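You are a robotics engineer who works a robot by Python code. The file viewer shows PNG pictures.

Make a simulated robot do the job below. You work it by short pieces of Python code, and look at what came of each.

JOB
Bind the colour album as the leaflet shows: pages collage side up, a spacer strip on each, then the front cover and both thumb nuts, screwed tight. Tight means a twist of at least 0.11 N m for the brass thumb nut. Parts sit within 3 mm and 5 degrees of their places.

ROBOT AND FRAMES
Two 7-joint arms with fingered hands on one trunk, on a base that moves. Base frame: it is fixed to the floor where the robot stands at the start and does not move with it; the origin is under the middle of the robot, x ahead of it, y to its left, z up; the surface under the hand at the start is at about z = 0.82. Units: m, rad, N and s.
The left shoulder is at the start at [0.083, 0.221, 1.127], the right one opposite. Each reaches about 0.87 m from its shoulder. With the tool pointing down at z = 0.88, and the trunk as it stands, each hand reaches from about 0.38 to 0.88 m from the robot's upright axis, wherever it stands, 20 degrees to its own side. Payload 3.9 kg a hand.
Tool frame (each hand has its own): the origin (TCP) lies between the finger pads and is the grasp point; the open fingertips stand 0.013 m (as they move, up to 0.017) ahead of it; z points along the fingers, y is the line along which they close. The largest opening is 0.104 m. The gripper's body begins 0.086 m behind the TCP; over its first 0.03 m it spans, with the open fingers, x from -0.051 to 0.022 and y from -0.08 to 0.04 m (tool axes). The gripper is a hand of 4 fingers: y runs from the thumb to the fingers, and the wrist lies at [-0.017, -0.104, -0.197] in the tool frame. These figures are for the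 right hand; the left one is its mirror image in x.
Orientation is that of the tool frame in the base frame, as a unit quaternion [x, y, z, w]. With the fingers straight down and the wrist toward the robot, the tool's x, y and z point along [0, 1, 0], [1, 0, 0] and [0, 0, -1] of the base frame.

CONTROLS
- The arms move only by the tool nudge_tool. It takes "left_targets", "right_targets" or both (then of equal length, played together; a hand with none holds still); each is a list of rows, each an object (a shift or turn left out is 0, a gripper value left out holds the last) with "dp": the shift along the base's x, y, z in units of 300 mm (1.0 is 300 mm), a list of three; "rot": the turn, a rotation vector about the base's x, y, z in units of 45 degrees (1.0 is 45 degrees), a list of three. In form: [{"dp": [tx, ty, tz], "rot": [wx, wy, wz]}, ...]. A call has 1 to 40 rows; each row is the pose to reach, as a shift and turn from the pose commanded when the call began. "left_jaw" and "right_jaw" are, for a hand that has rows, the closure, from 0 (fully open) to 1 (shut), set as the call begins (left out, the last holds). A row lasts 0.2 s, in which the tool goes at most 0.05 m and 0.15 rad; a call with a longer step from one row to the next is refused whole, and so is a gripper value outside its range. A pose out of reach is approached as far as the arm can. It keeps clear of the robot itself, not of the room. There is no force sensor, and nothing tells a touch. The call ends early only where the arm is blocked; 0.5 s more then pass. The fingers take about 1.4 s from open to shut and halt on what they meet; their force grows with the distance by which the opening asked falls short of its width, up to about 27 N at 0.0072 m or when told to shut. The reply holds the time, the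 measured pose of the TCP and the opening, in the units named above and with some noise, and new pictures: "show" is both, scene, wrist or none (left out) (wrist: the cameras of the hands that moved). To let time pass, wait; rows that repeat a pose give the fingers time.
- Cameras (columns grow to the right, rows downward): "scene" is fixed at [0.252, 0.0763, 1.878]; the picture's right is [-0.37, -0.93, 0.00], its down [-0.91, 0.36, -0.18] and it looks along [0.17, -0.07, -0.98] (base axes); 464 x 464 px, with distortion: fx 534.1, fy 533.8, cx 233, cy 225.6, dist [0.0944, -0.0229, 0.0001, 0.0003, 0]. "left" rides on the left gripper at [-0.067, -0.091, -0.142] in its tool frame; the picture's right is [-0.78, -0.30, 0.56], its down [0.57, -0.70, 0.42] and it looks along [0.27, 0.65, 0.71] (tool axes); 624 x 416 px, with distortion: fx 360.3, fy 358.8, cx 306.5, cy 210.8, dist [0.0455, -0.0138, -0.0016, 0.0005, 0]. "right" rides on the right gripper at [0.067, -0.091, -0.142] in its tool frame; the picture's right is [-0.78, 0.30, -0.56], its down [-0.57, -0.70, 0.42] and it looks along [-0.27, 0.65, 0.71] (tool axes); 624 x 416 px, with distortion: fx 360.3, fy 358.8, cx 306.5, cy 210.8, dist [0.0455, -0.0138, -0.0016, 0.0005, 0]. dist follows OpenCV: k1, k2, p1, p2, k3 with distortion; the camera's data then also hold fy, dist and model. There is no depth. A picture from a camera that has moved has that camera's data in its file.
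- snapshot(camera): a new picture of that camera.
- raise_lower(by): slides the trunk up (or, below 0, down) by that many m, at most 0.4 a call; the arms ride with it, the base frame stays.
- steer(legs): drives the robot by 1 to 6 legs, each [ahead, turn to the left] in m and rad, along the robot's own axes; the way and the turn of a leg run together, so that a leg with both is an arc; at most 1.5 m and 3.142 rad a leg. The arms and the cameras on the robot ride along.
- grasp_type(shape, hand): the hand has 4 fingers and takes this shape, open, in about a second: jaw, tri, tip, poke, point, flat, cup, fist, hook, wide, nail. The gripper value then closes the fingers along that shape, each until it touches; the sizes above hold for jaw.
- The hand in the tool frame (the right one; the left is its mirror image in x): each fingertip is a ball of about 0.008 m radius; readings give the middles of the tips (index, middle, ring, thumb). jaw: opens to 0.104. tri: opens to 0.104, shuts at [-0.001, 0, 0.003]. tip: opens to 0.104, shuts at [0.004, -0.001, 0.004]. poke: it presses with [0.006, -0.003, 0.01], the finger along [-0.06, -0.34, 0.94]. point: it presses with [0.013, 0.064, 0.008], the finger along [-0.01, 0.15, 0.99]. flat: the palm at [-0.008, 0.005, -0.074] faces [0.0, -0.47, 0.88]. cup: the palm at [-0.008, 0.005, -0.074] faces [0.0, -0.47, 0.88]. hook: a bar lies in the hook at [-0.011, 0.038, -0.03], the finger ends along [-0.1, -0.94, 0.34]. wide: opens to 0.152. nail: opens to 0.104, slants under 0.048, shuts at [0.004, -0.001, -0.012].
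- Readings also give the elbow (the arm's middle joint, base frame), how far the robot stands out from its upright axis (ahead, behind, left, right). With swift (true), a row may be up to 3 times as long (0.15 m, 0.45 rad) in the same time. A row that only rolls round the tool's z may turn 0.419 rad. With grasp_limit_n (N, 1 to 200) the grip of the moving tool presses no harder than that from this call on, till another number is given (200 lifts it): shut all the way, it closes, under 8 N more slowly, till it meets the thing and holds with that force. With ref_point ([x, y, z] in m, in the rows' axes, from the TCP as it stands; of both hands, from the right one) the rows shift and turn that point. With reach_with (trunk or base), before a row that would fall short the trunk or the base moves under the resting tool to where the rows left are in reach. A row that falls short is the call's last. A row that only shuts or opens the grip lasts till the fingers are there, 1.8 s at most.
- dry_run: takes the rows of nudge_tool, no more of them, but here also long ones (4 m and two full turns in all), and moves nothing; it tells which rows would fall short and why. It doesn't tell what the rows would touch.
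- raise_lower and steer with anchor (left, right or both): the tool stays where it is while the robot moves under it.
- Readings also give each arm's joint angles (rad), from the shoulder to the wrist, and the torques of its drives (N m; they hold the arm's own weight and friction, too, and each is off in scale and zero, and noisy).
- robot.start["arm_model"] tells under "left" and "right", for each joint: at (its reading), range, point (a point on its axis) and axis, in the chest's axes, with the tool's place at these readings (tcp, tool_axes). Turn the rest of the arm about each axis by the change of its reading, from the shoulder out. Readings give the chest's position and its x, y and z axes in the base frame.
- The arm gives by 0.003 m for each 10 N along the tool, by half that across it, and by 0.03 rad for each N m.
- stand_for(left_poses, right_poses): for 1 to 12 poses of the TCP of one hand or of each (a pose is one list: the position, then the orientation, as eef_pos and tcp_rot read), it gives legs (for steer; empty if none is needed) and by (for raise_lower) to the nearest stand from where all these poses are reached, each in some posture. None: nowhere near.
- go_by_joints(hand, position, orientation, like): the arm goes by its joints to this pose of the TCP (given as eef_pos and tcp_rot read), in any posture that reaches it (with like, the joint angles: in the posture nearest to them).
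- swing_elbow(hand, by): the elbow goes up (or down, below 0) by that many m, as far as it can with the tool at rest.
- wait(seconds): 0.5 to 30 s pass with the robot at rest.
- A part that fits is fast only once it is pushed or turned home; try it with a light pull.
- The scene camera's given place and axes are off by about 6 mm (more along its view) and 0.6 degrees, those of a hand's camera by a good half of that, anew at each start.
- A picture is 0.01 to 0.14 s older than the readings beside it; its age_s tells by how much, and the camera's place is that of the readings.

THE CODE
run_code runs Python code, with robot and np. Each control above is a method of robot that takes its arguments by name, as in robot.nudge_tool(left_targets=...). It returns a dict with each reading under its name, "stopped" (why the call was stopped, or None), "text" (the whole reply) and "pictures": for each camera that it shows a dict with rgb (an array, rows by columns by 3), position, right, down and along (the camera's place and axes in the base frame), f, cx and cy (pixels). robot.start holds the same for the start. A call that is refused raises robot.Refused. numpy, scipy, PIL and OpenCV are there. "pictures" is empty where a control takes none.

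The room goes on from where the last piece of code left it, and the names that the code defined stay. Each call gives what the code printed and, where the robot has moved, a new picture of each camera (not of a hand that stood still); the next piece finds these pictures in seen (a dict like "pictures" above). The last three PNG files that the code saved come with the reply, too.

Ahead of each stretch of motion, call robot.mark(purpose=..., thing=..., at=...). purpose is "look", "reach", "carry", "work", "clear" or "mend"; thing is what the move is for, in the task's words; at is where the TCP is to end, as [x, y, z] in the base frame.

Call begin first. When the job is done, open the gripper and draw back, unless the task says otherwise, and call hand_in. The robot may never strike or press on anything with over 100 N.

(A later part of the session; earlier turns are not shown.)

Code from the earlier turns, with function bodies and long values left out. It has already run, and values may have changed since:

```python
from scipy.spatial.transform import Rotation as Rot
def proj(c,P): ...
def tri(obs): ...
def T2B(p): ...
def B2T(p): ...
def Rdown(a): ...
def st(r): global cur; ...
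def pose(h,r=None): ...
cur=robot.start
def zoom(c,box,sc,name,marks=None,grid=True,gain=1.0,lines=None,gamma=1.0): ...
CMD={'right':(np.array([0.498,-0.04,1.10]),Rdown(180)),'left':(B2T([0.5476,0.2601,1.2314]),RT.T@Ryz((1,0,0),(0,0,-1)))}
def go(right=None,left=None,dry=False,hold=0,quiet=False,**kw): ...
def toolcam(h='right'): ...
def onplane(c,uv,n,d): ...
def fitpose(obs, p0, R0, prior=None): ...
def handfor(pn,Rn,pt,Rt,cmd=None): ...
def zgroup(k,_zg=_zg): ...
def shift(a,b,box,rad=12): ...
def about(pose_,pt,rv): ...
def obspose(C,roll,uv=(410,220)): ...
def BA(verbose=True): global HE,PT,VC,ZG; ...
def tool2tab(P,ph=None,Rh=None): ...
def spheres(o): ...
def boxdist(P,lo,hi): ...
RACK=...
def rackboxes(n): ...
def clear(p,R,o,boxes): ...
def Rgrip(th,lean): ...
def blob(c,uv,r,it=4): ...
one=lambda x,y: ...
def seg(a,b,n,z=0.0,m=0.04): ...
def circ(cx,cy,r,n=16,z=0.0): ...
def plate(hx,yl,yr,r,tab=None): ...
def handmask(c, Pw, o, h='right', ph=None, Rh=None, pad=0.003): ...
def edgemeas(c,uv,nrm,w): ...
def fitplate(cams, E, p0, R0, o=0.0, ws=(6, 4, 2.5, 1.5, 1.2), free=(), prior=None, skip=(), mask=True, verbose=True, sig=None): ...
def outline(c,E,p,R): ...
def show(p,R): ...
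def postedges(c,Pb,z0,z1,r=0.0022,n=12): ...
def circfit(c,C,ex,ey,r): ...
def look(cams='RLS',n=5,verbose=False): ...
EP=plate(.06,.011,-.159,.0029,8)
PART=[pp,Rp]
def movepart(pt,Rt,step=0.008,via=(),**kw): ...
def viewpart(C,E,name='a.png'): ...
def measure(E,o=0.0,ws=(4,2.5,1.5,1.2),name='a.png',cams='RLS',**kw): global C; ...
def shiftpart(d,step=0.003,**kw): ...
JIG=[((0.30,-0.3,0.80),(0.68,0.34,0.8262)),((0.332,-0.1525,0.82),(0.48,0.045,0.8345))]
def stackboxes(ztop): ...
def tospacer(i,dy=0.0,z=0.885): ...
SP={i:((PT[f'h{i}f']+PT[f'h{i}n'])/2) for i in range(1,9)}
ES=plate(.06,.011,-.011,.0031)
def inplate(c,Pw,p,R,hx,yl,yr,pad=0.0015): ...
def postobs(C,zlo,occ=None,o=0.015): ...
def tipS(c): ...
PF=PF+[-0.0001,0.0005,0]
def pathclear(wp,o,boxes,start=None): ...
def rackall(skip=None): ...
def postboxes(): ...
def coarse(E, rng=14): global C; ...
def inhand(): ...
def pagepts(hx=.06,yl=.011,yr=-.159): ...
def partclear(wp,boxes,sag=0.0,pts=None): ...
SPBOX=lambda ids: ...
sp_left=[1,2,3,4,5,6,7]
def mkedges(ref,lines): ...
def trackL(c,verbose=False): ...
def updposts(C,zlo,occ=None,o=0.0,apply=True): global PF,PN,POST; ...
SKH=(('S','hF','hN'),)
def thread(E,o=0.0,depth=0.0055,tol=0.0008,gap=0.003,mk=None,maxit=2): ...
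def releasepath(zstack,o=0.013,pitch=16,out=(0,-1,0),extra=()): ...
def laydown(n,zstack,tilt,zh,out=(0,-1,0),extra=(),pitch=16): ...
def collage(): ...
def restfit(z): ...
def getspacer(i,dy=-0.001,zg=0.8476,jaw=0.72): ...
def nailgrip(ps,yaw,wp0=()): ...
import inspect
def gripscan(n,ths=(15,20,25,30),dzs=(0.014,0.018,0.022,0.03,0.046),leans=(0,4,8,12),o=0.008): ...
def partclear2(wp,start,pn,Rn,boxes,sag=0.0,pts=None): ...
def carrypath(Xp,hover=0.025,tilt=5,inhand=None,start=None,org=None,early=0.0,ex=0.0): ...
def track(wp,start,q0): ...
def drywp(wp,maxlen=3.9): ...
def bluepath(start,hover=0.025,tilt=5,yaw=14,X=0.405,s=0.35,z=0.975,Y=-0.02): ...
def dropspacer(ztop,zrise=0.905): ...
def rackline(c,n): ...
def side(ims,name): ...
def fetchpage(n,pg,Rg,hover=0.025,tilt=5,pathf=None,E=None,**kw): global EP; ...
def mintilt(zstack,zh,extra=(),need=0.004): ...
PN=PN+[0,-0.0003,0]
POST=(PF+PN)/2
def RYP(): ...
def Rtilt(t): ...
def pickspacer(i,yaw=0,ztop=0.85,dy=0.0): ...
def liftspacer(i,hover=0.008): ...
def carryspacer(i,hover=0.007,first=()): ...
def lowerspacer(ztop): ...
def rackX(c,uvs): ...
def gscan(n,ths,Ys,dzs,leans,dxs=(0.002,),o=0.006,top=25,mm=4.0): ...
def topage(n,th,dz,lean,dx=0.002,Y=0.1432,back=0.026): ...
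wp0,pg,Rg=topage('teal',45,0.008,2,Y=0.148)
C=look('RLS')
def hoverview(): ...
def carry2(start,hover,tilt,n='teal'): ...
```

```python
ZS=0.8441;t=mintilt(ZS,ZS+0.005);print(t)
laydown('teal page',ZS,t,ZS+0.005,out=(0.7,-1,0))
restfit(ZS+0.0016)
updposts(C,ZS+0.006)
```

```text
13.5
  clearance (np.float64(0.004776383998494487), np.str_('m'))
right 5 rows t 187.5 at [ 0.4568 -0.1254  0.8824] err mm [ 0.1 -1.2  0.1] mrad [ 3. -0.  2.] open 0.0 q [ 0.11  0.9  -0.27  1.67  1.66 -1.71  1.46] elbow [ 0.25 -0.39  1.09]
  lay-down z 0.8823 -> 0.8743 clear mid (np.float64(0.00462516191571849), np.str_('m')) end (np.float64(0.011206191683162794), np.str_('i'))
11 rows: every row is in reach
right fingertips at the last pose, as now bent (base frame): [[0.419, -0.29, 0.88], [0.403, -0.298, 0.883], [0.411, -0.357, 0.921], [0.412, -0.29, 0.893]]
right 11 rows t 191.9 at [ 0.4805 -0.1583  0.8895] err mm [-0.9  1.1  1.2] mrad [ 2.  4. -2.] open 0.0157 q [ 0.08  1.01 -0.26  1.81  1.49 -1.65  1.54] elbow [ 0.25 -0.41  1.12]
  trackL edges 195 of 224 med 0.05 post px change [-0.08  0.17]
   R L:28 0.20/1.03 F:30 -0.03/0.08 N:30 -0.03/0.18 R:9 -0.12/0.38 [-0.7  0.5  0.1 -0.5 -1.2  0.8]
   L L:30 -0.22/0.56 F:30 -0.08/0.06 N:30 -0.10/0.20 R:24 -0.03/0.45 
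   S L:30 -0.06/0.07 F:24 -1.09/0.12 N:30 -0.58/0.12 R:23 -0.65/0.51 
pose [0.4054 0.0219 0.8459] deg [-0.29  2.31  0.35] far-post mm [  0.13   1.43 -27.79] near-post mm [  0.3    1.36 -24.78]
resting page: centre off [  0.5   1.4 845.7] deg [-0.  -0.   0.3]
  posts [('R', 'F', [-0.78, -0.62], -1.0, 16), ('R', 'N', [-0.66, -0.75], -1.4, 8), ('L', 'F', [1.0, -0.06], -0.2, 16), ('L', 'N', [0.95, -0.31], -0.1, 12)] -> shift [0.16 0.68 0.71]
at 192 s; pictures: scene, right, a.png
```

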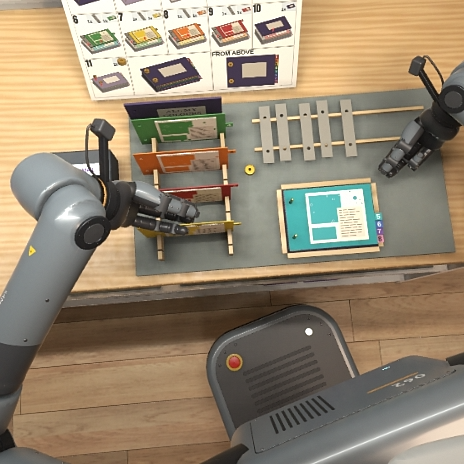

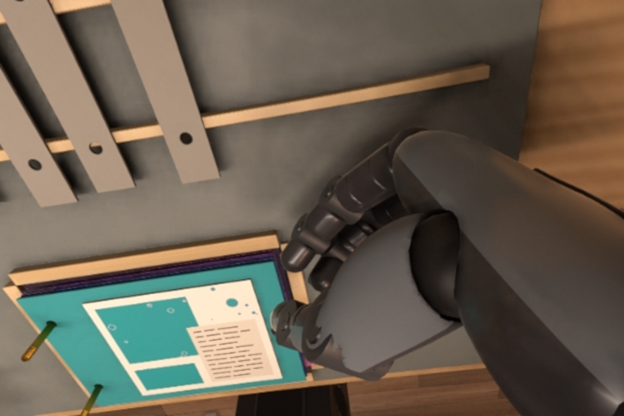

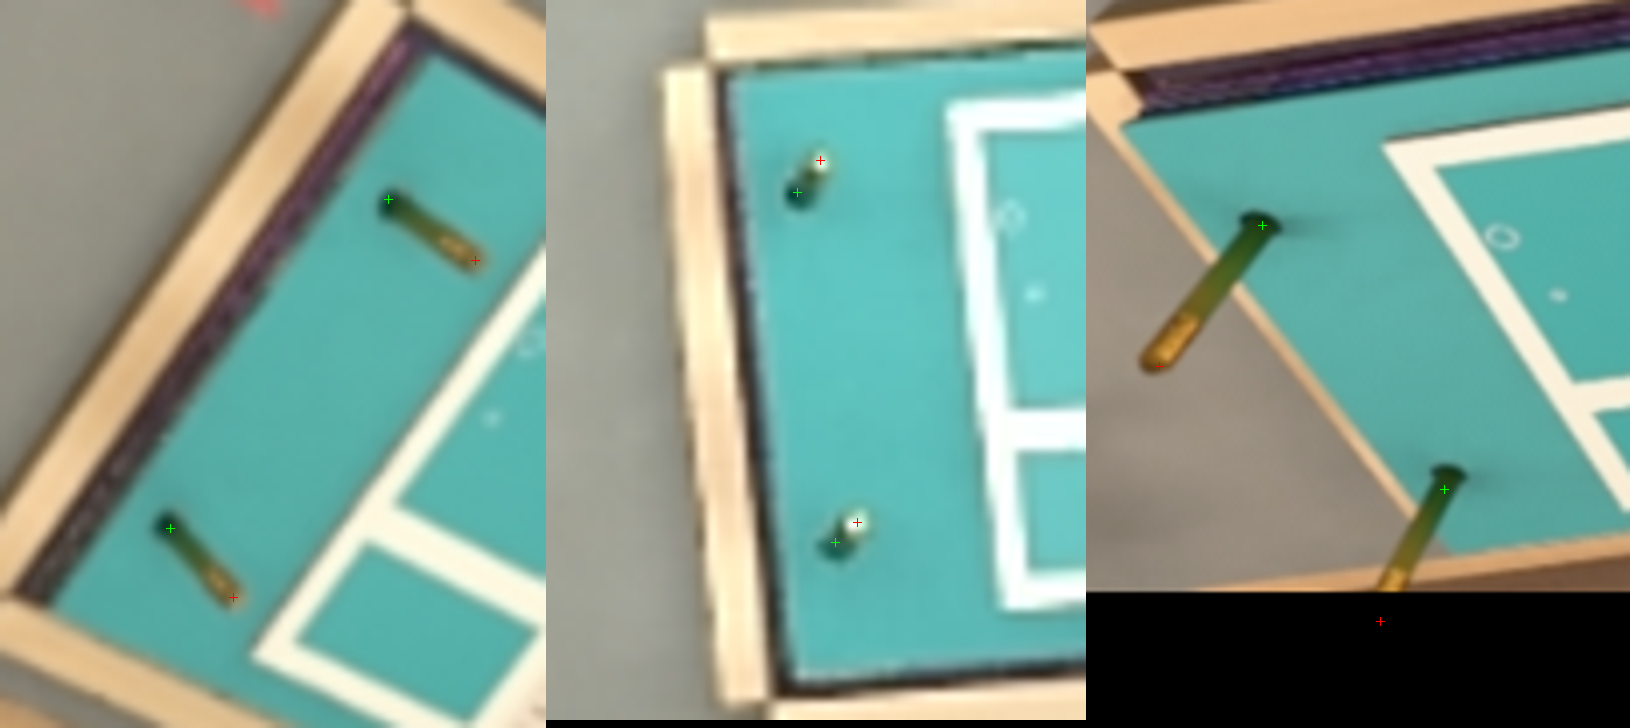

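```python
PF=PF-[0.00016,0.00068,0];PN=PN-[0.00016,0.00071,0];POST=(PF+PN)/2
def laydown(n,zstack,tilt,zh,out=(0,-1,0),extra=(),pitch=16,E=None):
    global C
    ph,Rh=handfor(PART[0],PART[1],np.r_[POST[:2],zh],Rtilt(tilt));print('  clearance',clear(ph,Rh,0.013,JIG+stackboxes(zstack)+SPBOX(sp_left)+list(extra)))
    movepart(np.r_[POST[:2]+[0,-0.0005],zh],Rtilt(tilt),step=0.005)
    wp=releasepath(zstack,out=out,extra=extra,pitch=pitch)
    tx=drywp(wp)[1]
    if 'every row is in reach' not in tx: print(tx);raise RuntimeError('reach')
    robot.mark(purpose='clear',thing=n,at=list(T2B(wp[-1][0])))
    go(right=[(CMD['right'][0],None,0.02)],right_jaw=0.865,quiet=True)
    go(right=wp)
    PART[0],PART[1]=np.r_[POST[:2],zstack+0.0016],RYP()
    C=look('RLS',verbose=True);viewpart(C,EP,'a.png')
pickspacer(5,ztop=0.848)
liftspacer(5)
```

```text
path (np.float64(20.7), 'i', 20, 21)
right 26 rows t 197.6 at [ 0.5838 -0.1095  0.8459] err mm [-0.5 -0.4  0.6] mrad [ 0.  0. -2.] open 0.0205 q [ 0.27  0.87 -0.38  1.63  1.46 -1.2  -1.04] elbow [ 0.29 -0.36  1.09]
   [[-0.0099, 0.0178, 0.002], [0.0093, 0.0179, 0.0029], [-0.0001, -0.0174, 0.0033]] [9.9, 12.32, 5.32, 2.41, -0.2, 0.4, 0.02]
right 2 rows t 198.5 at [ 0.5837 -0.1096  0.8464] err mm [-0.5 -0.6  1.1] mrad [ 0.  0. -2.] open 0.0182 q [ 0.27  0.87 -0.38  1.63  1.46 -1.2  -1.04] elbow [ 0.29 -0.36  1.09]
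   [[0.0077, 0.0163, 0.0028], [-0.0112, 0.0162, 0.0029], [-0.0298, -0.0059, -0.0581], [0.0004, -0.016, 0.0033]]
   [[0.0087, 0.012, 0.0043], [-0.0111, 0.0087, 0.0034], [-0.0002, -0.0082, 0.0018]]
right 12 rows t 203.2 at [0.4037 0.0202 0.8908] err mm [-0.5 -0.3  0.9] mrad [-2. -0.  7.] open 0.0002 q [ 0.04  0.85 -0.6   2.31  0.93 -1.12 -0.37] elbow [ 0.23 -0.38  1.07]
   [[0.0067, 0.0056, 0.004], [-0.0104, 0.0028, 0.0025], [-0.0306, -0.0047, -0.0639], [-0.0002, -0.0031, 0.0016]]
  trackL edges 182 of 224 med 0.06 post px change [-0.03 -0.06]
   R R:13 -0.01/0.04 hN:3 1.20/0.22 [ 0.2 -0.4  0.1  0.5  0.4  0.1]
   L L:3 -0.77/0.66 F:8 -0.17/0.15 N:8 -0.17/0.12 R:8 -0.20/0.31 hF:11 -0.15/0.70 hN:3 0.67/0.49 
   S L:10 -0.21/0.20 R:4 0.98/0.26 hN:7 0.01/0.48 
pose [0.4047 0.0283 0.8771] deg [-1.68 -2.38 -1.1 ] far-post mm [-0.58  6.95  6.34] near-post mm [-0.38  8.6   3.61]
  in hand [-0.001   0.0081  0.0137]
at 203 s; pictures: scene, right, a.png, b.png
```

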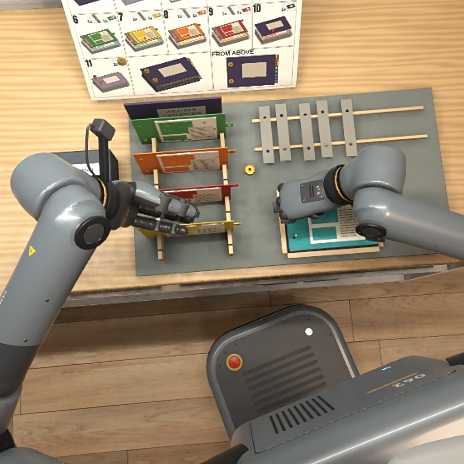

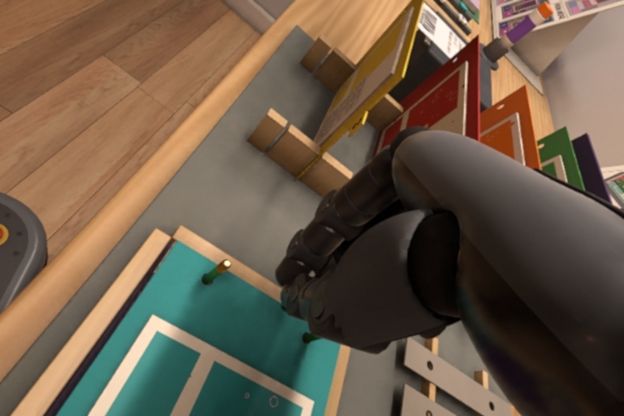

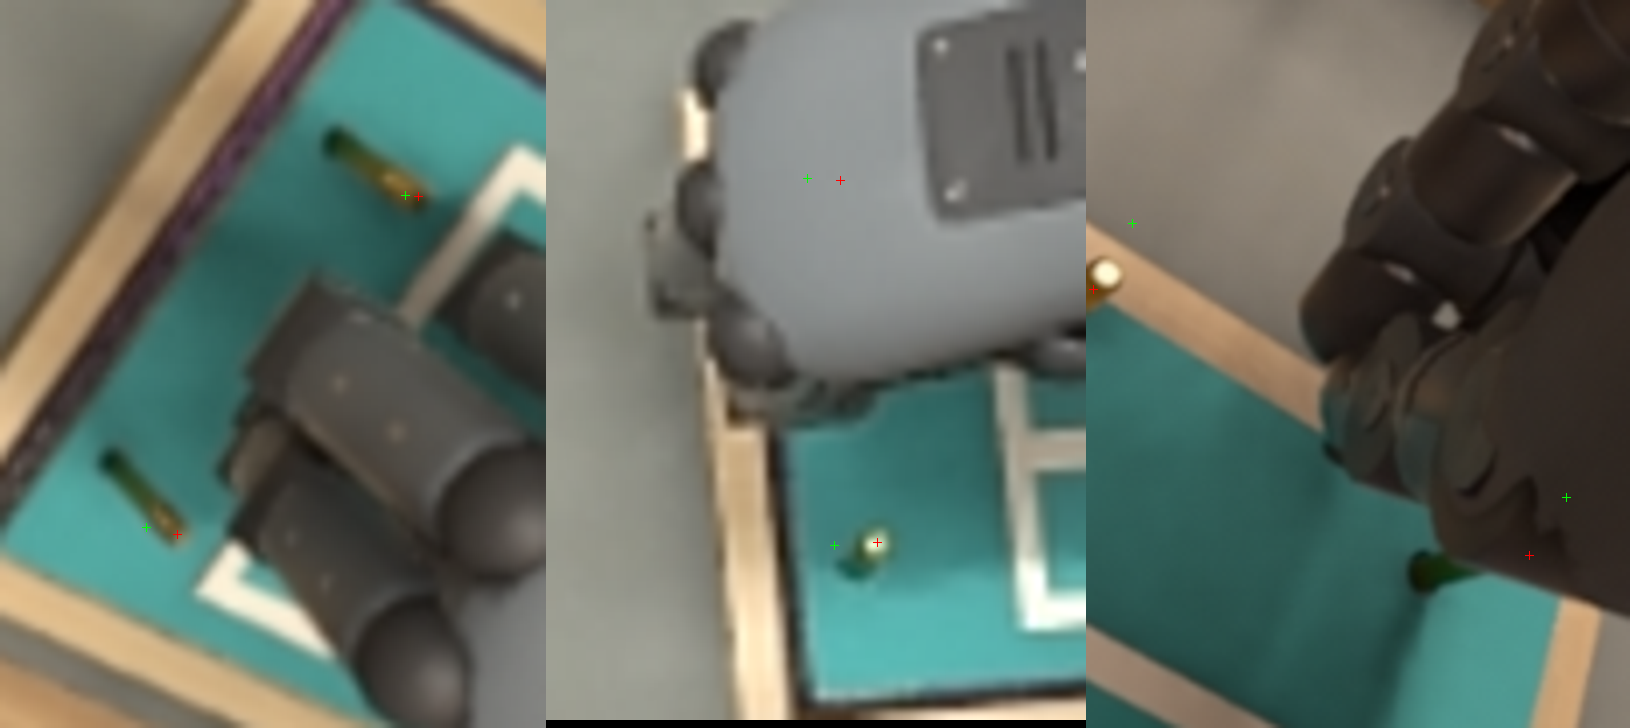

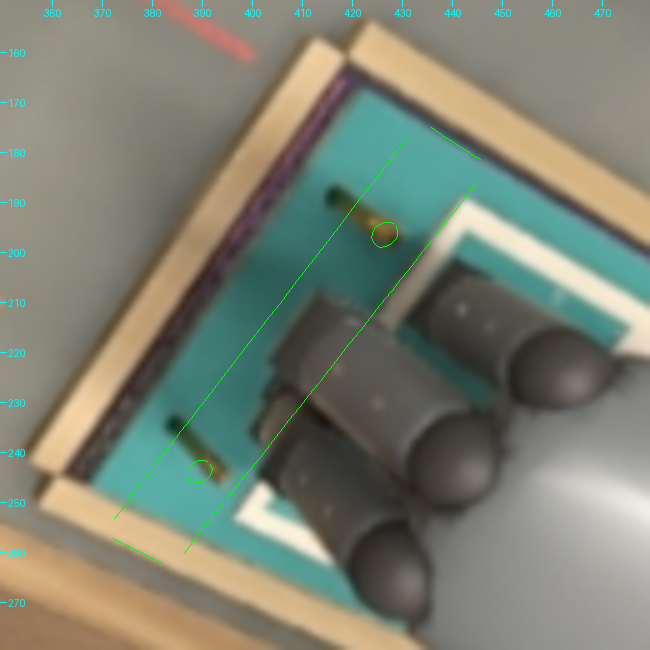

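```python
sp_left.append(5) if 5 not in sp_left else None
def fitstrip(i,cams='LS',verbose=True):
    p,R,dc=fitplate({k:C[k] for k in cams},ES,SP[i].copy(),np.eye(3),0.015,ws=(5,3,2,1.2),free=('R',) if 'R' in cams else (),prior=[.01,.01,.0002,.002,.002,.1],verbose=verbose)
    return p,np.degrees(Rot.from_matrix(R).as_rotvec()[2])
SPY={}
for i in (5,4,3,2,1):
    p,y=fitstrip(i,verbose=i==5);print(i,p,round(y,2),'was',SP[i]);SP[i]=np.r_[p[:2],0.8393];SPY[i]=y
side([zoom(C['L'],(420,0,624,200),4,None,lines=sum([outline(C['L'],ES,SP[i],Rot.from_euler('z',np.radians(SPY[i])).as_matrix()) for i in SPY],[])),zoom(C['S'],(250,85,380,175),6,None)],'a.png')
```

```text
L L:30 -0.15/0.36 F:8 0.04/0.02 N:8 0.40/0.07 R:29 -0.20/0.08 hF:16 -0.37/0.28 hN:16 -0.33/0.27 
   S L:30 0.00/0.20 F:8 0.26/0.05 R:26 0.10/0.28 hF:16 -0.30/0.08 hN:16 -0.14/0.22 
5 [ 0.5852 -0.1102  0.8397] -0.33 was [ 0.585  -0.1098  0.8393]
4 [ 0.5871 -0.0611  0.8398] -0.02 was [ 0.5874 -0.0617  0.8393]
3 [ 0.5836 -0.0258  0.8398] -0.07 was [ 0.5839 -0.0263  0.8393]
2 [0.5865 0.0219 0.8398] 0.0 was [0.5867 0.0214 0.8393]
1 [0.584  0.0556 0.8398] 0.0 was [0.5845 0.0553 0.8393]
at 203 s; pictures: a.png
```

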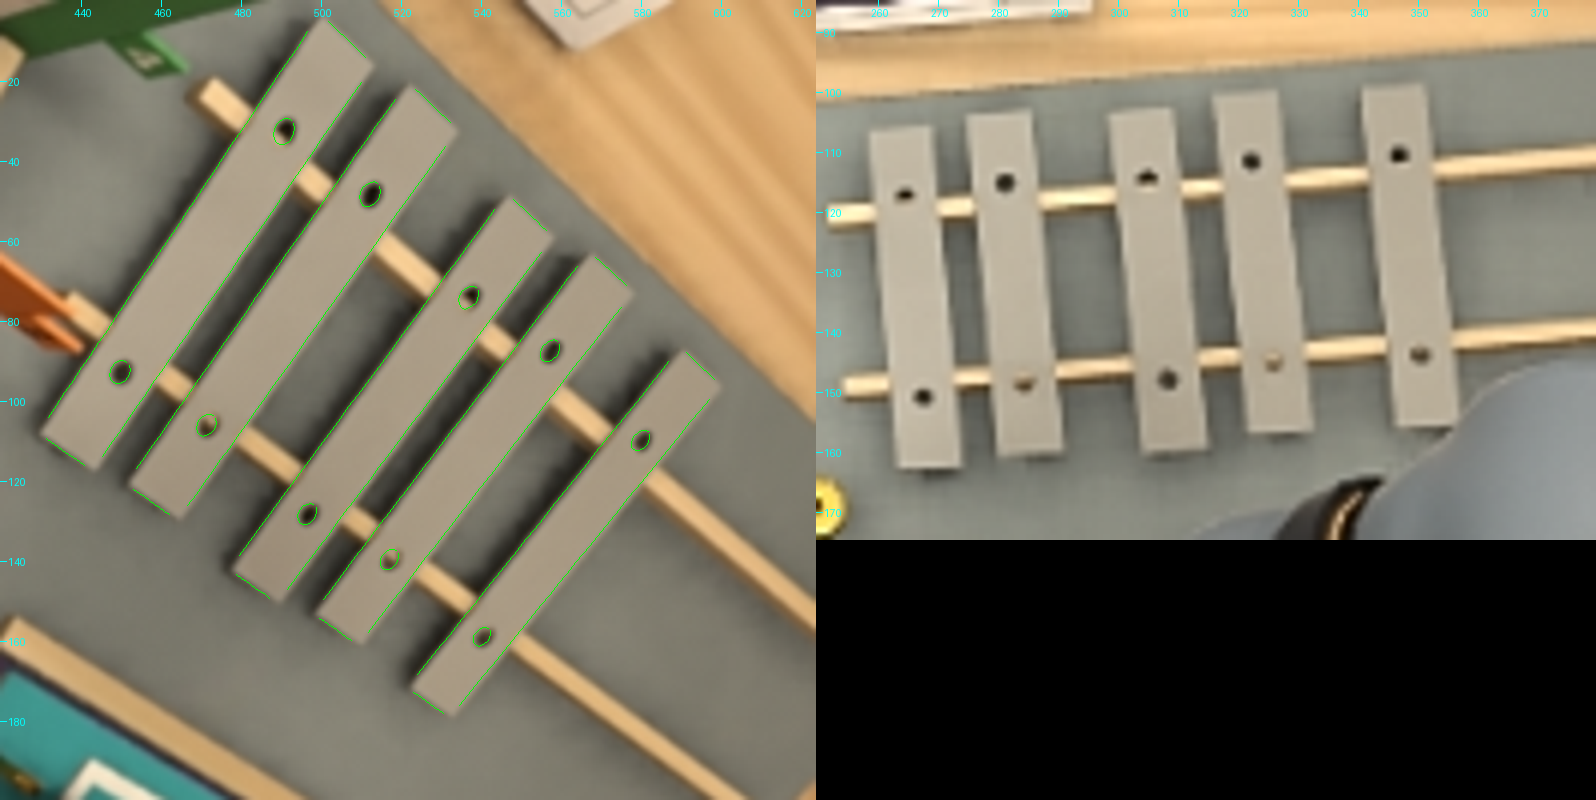

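```python
for i in SPY: SP[i]=SP[i]+[0.0003,-0.0005,0]
robot.mark(purpose='mend',thing='spacer strip',at=list(T2B(SP[5]+[0,0,0.016])))
r=st(robot.grasp_type(shape='nail',hand='right'));print(r['text'])
p,R=CMD['right'];Rs=Rdown(90);t=SP[5]+[0.003,0,0.019]
go(right=[((p+t)/2*[1,1,0]+[0,0,0.905],Rs,0.035,1.5),(t+[0,0,0.012],Rs,0.03),(t,Rs,0.01)],right_jaw=0.69,grasp_limit_n=5)
print(cur['right_fingertips'],np.round(tool2tab(cur['right_fingertips'])-SP[5],4))
C=look('RLS')
ft=tool2tab(cur['right_fingertips'])
mk=lambda c:[tuple(x) for x in proj(c,T2B(ft[[0,3]]))]
u,v=proj(C['L'],T2B(t))[0]
side([zoom(C['R'],(220,200,380,370),5,None,gamma=.6,marks=mk(C['R'])),zoom(C['L'],(u-45,v-45,u+45,v+45),9,None,gamma=.7,marks=mk(C['L']))],'a.png')
```

```text
t: 204.1
left_eef_pos: [0.4309, 0.0822, 1.0759]
left_tcp_rot: [0.298, 0.768, -0.557, -0.109]
left_opening: 0.0059
left_shape: jaw
left_fingertips: [[-0.008, 0.0094, 0.004], [0.0115, 0.0109, 0.0037], [0.0305, 0.0109, 0.001], [0.0002, -0.01, 0.0029]]
left_joint angles: [0.52, 1.0, -0.407, 2.175, 1.726, -1.595, 1.941]
left_joint torques: [14.26, 7.28, 11.9, 2.97, -0.38, 0.37, -0.11]
left_elbow: [0.2174, 0.4473, 1.1519]
right_eef_pos: [0.3918, -0.0994, 0.8908]
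right_tcp_rot: [0.152, 0.988, -0.001, 0.0]
right_opening: 0.0936
right_shape: nail
right_fingertips: [[0.0116, 0.0538, 0.004], [-0.0102, -0.0044, -0.0437], [-0.0291, -0.0071, -0.056], [0.0, -0.0546, 0.003]]
right_joint angles: [0.045, 0.85, -0.602, 2.306, 0.932, -1.117, -0.374]
right_joint torques: [6.31, 6.0, 4.05, 3.61, -0.7, 0.83, -0.01]
right_elbow: [0.1056, -0.4266, 1.0682]
trunk travel left (down, up): [-0.725, 0.215]
robot x, y, heading: [0.0017, -0.0024, -0.002]
stands out: [0.548, 0.235, 0.525, 0.505]
chest position: [0.0002, 0.0013, 1.2731]
chest axes: [[1.0, 0.0, -0.0001], [0.0, 1.0, 0.0], [0.0001, 0.0, 1.0]]
right 10 rows t 206.8 at [ 0.5885 -0.1103  0.8571] err mm [-0.1  0.3 -1.2] mrad [0. 0. 1.] open 0.0322 q [ 0.28  0.91 -0.39  1.65  1.47 -1.18 -1.  ] elbow [ 0.29 -0.37  1.1 ]
[[0.0096, 0.0228, -0.0119], [-0.0108, -0.0041, -0.0459], [-0.03, -0.0071, -0.0538], [0.0009, -0.0243, -0.0129]] [[-0.0067  0.0231  0.0297]
 [ 0.0137 -0.0038  0.0637]
 [ 0.0329 -0.0067  0.0716]
 [ 0.0021 -0.024   0.0307]]
at 207 s; pictures: scene, right, a.png
```

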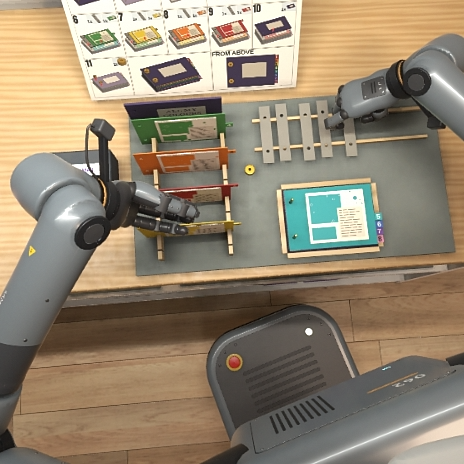

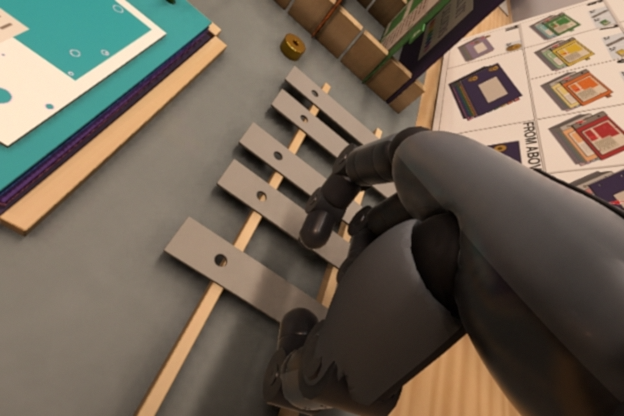

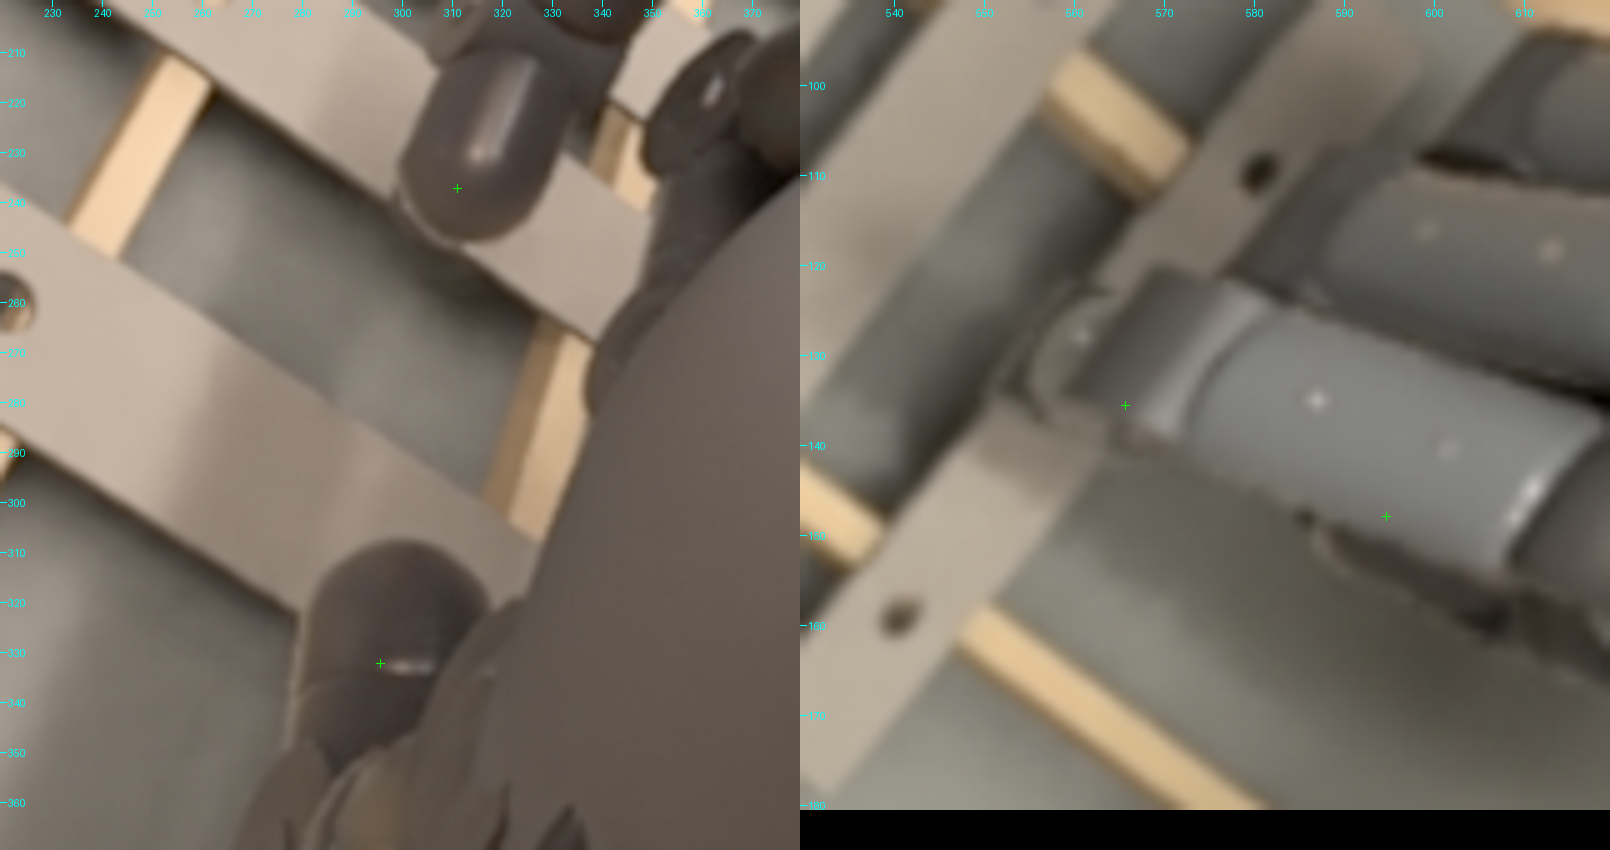

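```python
Rs=Rdown(91);t=np.array([SP[5][0]+0.0045,SP[5][1]+0.0008,0.8318])
robot.mark(purpose='reach',thing='spacer strip',at=list(T2B(t)))
go(right=[(t+[0,0,0.008],Rs,0.008),(t,Rs,0.003)],right_jaw=0.845,grasp_limit_n=10)
print(cur['right_fingertips'],np.round(tool2tab(cur['right_fingertips'])[[0,3]]-SP[5],4).tolist(),cur['right_joint torques'])
c0=look('R')['R']
go(right=[(CMD['right'][0],None,0.02)],right_jaw=1.0,grasp_limit_n=10)
print(cur['right_fingertips'],np.round(tool2tab(cur['right_fingertips'])[[0,3]]-SP[5],4).tolist(),cur['right_joint torques'])
C=look('RLS')
side([zoom(c0,(200,210,360,380),5,None,gamma=.6),zoom(C['R'],(200,210,360,380),5,None,gamma=.6)],'a.png')
```

```text
right 6 rows t 208.3 at [ 0.5894 -0.1104  0.8336] err mm [-0.6 -0.5  1.8] mrad [ 0. -2. -4.] open 0.0164 q [ 0.3   0.87 -0.42  1.58  1.46 -1.17 -1.06] elbow [ 0.3  -0.36  1.1 ]
[[0.009, 0.0139, -0.0136], [-0.0108, -0.0041, -0.0459], [-0.03, -0.0071, -0.0538], [0.0, -0.0168, -0.0138]] [[-0.0053, 0.0141, 0.0079], [0.0041, -0.0165, 0.0081]] [9.96, 11.52, 4.79, 2.35, -0.16, 0.41, -0.01]
right 2 rows t 209.2 at [ 0.5897 -0.1086  0.8349] err mm [-0.3  1.3  3.1] mrad [ 0. -2. -4.] open 0.006 q [ 0.3   0.87 -0.42  1.58  1.46 -1.17 -1.06] elbow [ 0.3  -0.36  1.1 ]
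[[0.0079, 0.0045, -0.0118], [-0.0108, -0.0041, -0.0459], [-0.03, -0.0071, -0.0538], [-0.0007, -0.0167, -0.0122]] [[-0.0038, 0.0065, 0.0074], [0.0051, -0.0146, 0.0078]] [9.21, 11.95, 4.63, 2.12, -0.21, 0.3, -0.06]
at 209 s; pictures: scene, right, a.png
```

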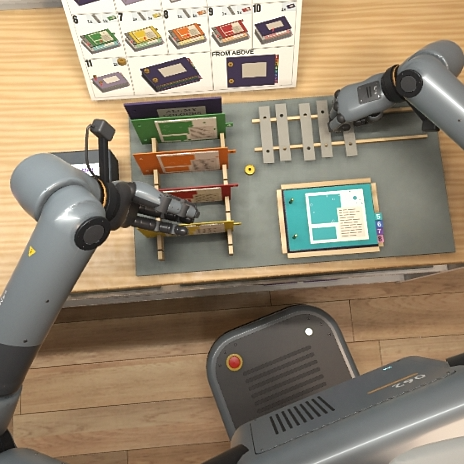

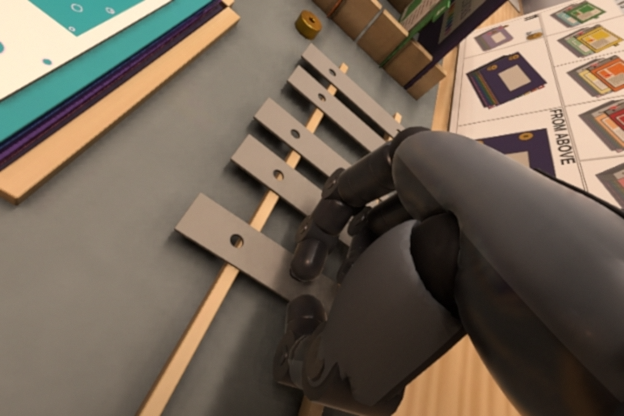

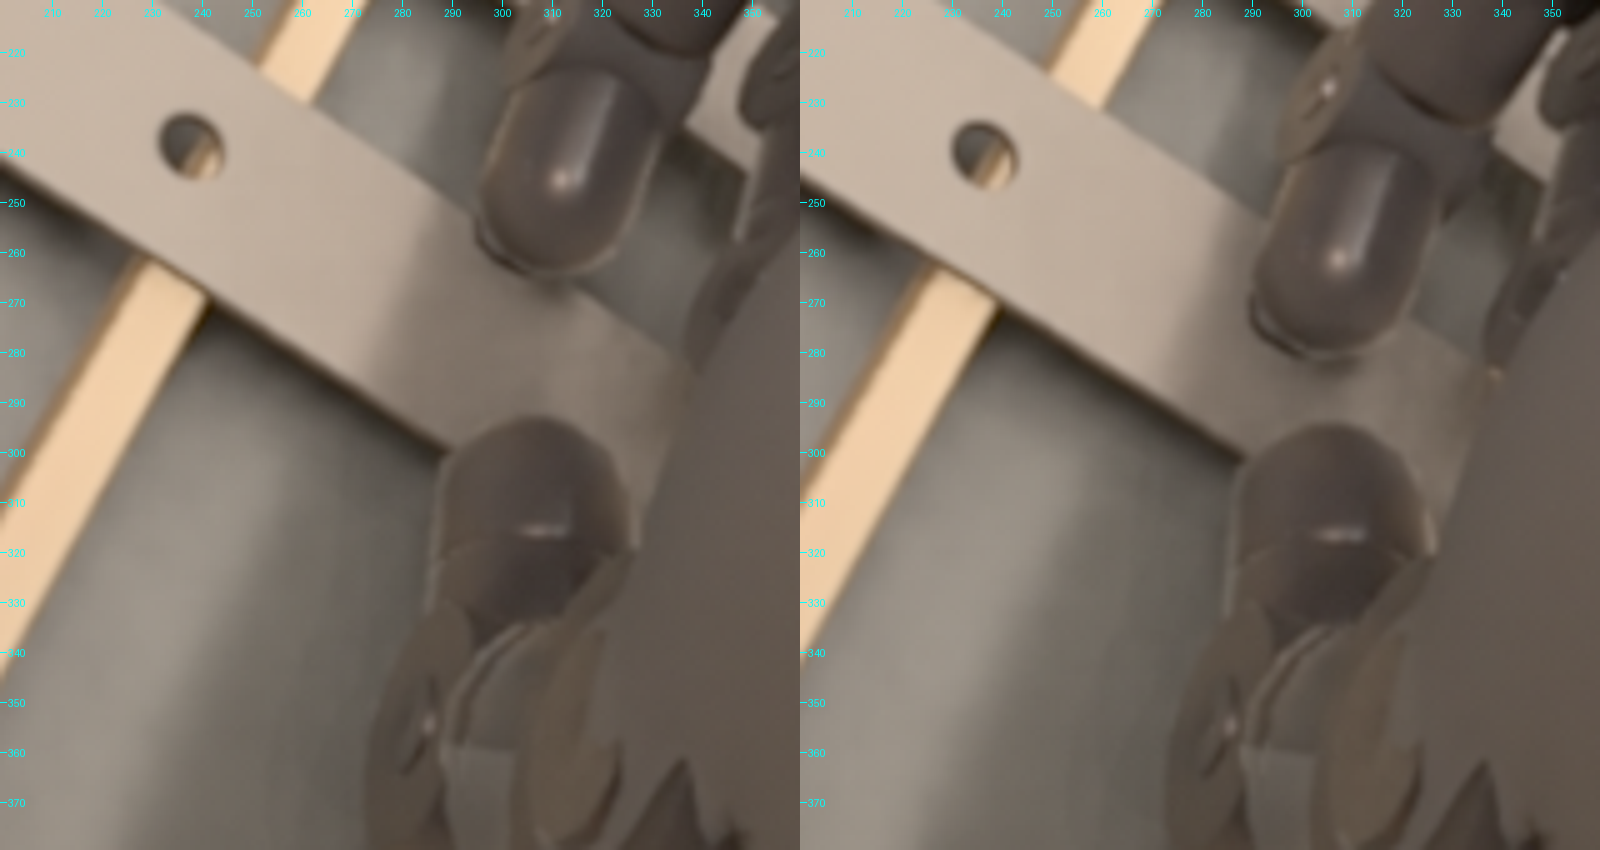

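```python
p,R=CMD['right'];t=np.array([p[0],SP[5][1]+0.0012,0.8313])
robot.mark(purpose='mend',thing='spacer strip',at=list(T2B(t)))
go(right=[(p+[0,0,0.0045],R,0.004),(t+[0,0,0.0045],R,0.004),(t,R,0.003)],right_jaw=0.73,grasp_limit_n=14)
print(cur['right_fingertips'],np.round(tool2tab(cur['right_fingertips'])[[0,3]]-SP[5],4).tolist(),cur['right_joint torques'])
c0=look('R')['R']
ft=tool2tab(cur['right_fingertips'])[[0,3]]-SP[5]
if ft[:,2].max()<0.0062:
    go(right=[(CMD['right'][0],None,0.02)],right_jaw=1.0,grasp_limit_n=14)
    print(cur['right_fingertips'],np.round(tool2tab(cur['right_fingertips'])[[0,3]]-SP[5],4).tolist(),cur['right_joint torques'])
C=look('RLS')
side([zoom(c0,(200,210,360,380),5,None,gamma=.6),zoom(C['R'],(200,210,360,380),5,None,gamma=.6)],'a.png')
```

```text
right 4 rows t 210.3 at [ 0.5899 -0.1096  0.8316] err mm [-0.1 -0.1  0.3] mrad [ 0.  0. -4.] open 0.0279 q [ 0.3   0.86 -0.42  1.57  1.46 -1.17 -1.06] elbow [ 0.29 -0.36  1.09]
[[0.0086, 0.0212, -0.0119], [-0.0108, -0.0041, -0.0459], [-0.03, -0.0071, -0.0538], [0.0005, -0.0227, -0.0126]] [[-0.0045, 0.0222, 0.0042], [0.0042, -0.0216, 0.0049]] [11.26, 12.22, 5.62, 2.32, -0.24, 0.47, -0.07]
right 2 rows t 211.8 at [ 0.5908 -0.11    0.8326] err mm [ 0.7 -0.6  1.3] mrad [ 0.  0. -4.] open 0.0156 q [ 0.3   0.86 -0.42  1.57  1.46 -1.17 -1.06] elbow [ 0.29 -0.36  1.09]
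[[0.0079, 0.013, -0.0117], [-0.0112, -0.0032, -0.0511], [-0.0309, -0.0055, -0.0584], [0.0, -0.0194, -0.0134]] [[-0.0028, 0.0135, 0.005], [0.0055, -0.0188, 0.0067]] [9.85, 12.25, 5.28, 2.4, -0.26, 0.39, -0.04]
at 212 s; pictures: scene, right, a.png
```

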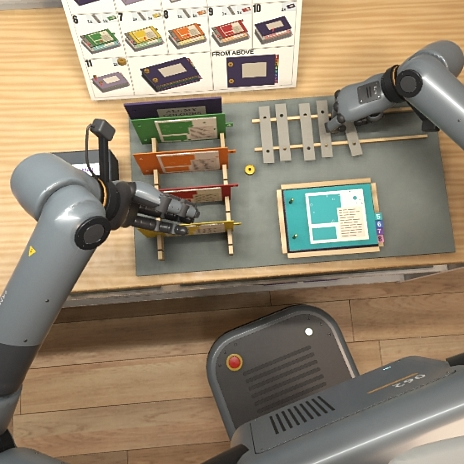

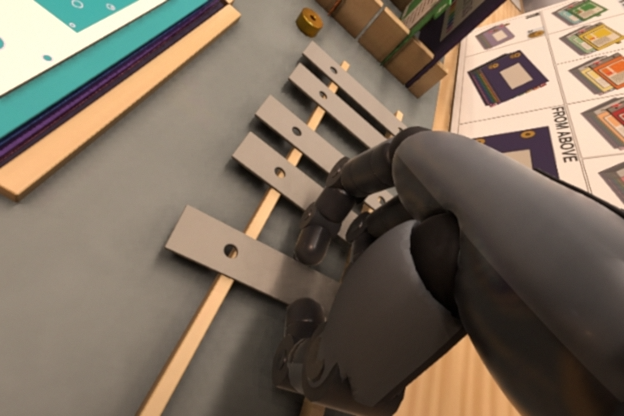

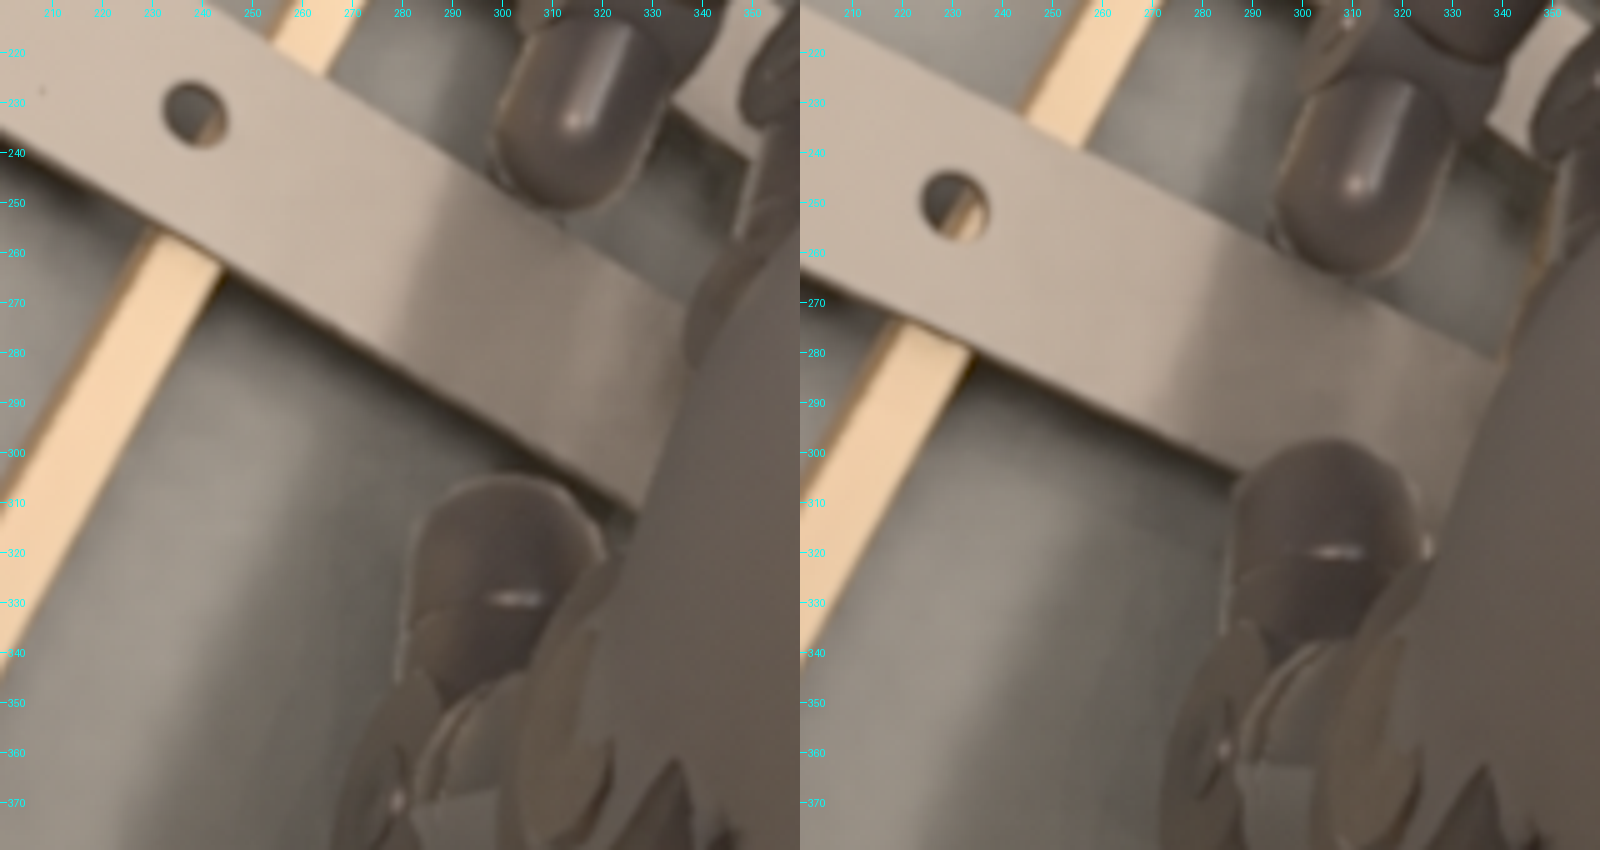

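```python
p,R=CMD['right']
robot.mark(purpose='carry',thing='spacer strip',at=list(T2B((0.409,0.02,0.86))))
go(right=[(p+[0,0,0.004],R,0.002),(p+[0,0,0.016],R,0.006)])
print(cur['right_fingertips'])
C=look('RLS')
ph,Rh=pose('right');PART[0],PART[1]=np.r_[SP[5][:2]+[0,-0.003],ph[2]+0.0065],Rot.from_euler('z',np.radians(7)).as_matrix()
def handmask_nail(c,Pw,o): 
    return np.zeros(len(Pw),bool)
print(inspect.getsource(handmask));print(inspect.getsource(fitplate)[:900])
side([zoom(C['R'],(140,180,360,380),4,None,gamma=.6,lines=outline(C['R'],ES,*PART)),zoom(C['L'],(510,70,624,200),6,None,gamma=.7,lines=outline(C['L'],ES,*PART))],'a.png')
```

```text
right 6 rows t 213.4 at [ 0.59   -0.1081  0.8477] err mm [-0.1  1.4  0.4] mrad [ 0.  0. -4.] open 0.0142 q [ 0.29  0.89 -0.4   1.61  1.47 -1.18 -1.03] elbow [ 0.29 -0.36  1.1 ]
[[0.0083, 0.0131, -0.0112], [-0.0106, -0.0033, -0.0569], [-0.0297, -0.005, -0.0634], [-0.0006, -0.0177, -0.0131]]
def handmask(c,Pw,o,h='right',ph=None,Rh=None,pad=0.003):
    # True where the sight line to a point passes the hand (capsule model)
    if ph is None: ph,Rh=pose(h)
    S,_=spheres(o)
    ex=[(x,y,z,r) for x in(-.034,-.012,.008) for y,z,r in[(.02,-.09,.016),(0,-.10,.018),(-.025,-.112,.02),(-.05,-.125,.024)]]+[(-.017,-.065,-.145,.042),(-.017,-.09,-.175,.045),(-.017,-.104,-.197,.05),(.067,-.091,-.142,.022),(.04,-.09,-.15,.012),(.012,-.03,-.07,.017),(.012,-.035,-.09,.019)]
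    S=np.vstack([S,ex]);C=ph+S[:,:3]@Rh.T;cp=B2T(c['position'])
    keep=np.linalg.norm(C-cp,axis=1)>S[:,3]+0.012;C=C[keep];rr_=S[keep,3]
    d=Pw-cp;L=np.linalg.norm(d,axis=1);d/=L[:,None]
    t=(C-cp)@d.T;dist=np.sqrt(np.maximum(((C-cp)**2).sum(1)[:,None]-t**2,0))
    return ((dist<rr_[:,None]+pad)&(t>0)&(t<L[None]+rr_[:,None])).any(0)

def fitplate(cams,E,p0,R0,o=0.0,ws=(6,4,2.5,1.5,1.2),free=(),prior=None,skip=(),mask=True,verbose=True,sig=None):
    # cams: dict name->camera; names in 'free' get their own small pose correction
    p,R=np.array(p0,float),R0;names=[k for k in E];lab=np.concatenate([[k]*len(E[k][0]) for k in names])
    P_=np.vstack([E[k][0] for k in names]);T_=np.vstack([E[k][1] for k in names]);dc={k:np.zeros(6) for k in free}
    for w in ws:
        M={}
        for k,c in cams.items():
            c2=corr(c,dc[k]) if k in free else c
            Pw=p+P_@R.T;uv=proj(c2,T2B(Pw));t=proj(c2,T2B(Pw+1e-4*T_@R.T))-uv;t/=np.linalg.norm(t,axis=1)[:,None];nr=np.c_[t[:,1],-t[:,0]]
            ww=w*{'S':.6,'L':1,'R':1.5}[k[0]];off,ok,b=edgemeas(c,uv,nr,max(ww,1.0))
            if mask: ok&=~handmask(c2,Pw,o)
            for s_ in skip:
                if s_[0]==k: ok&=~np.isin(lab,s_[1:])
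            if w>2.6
at 213 s; pictures: scene, right, a.png
```

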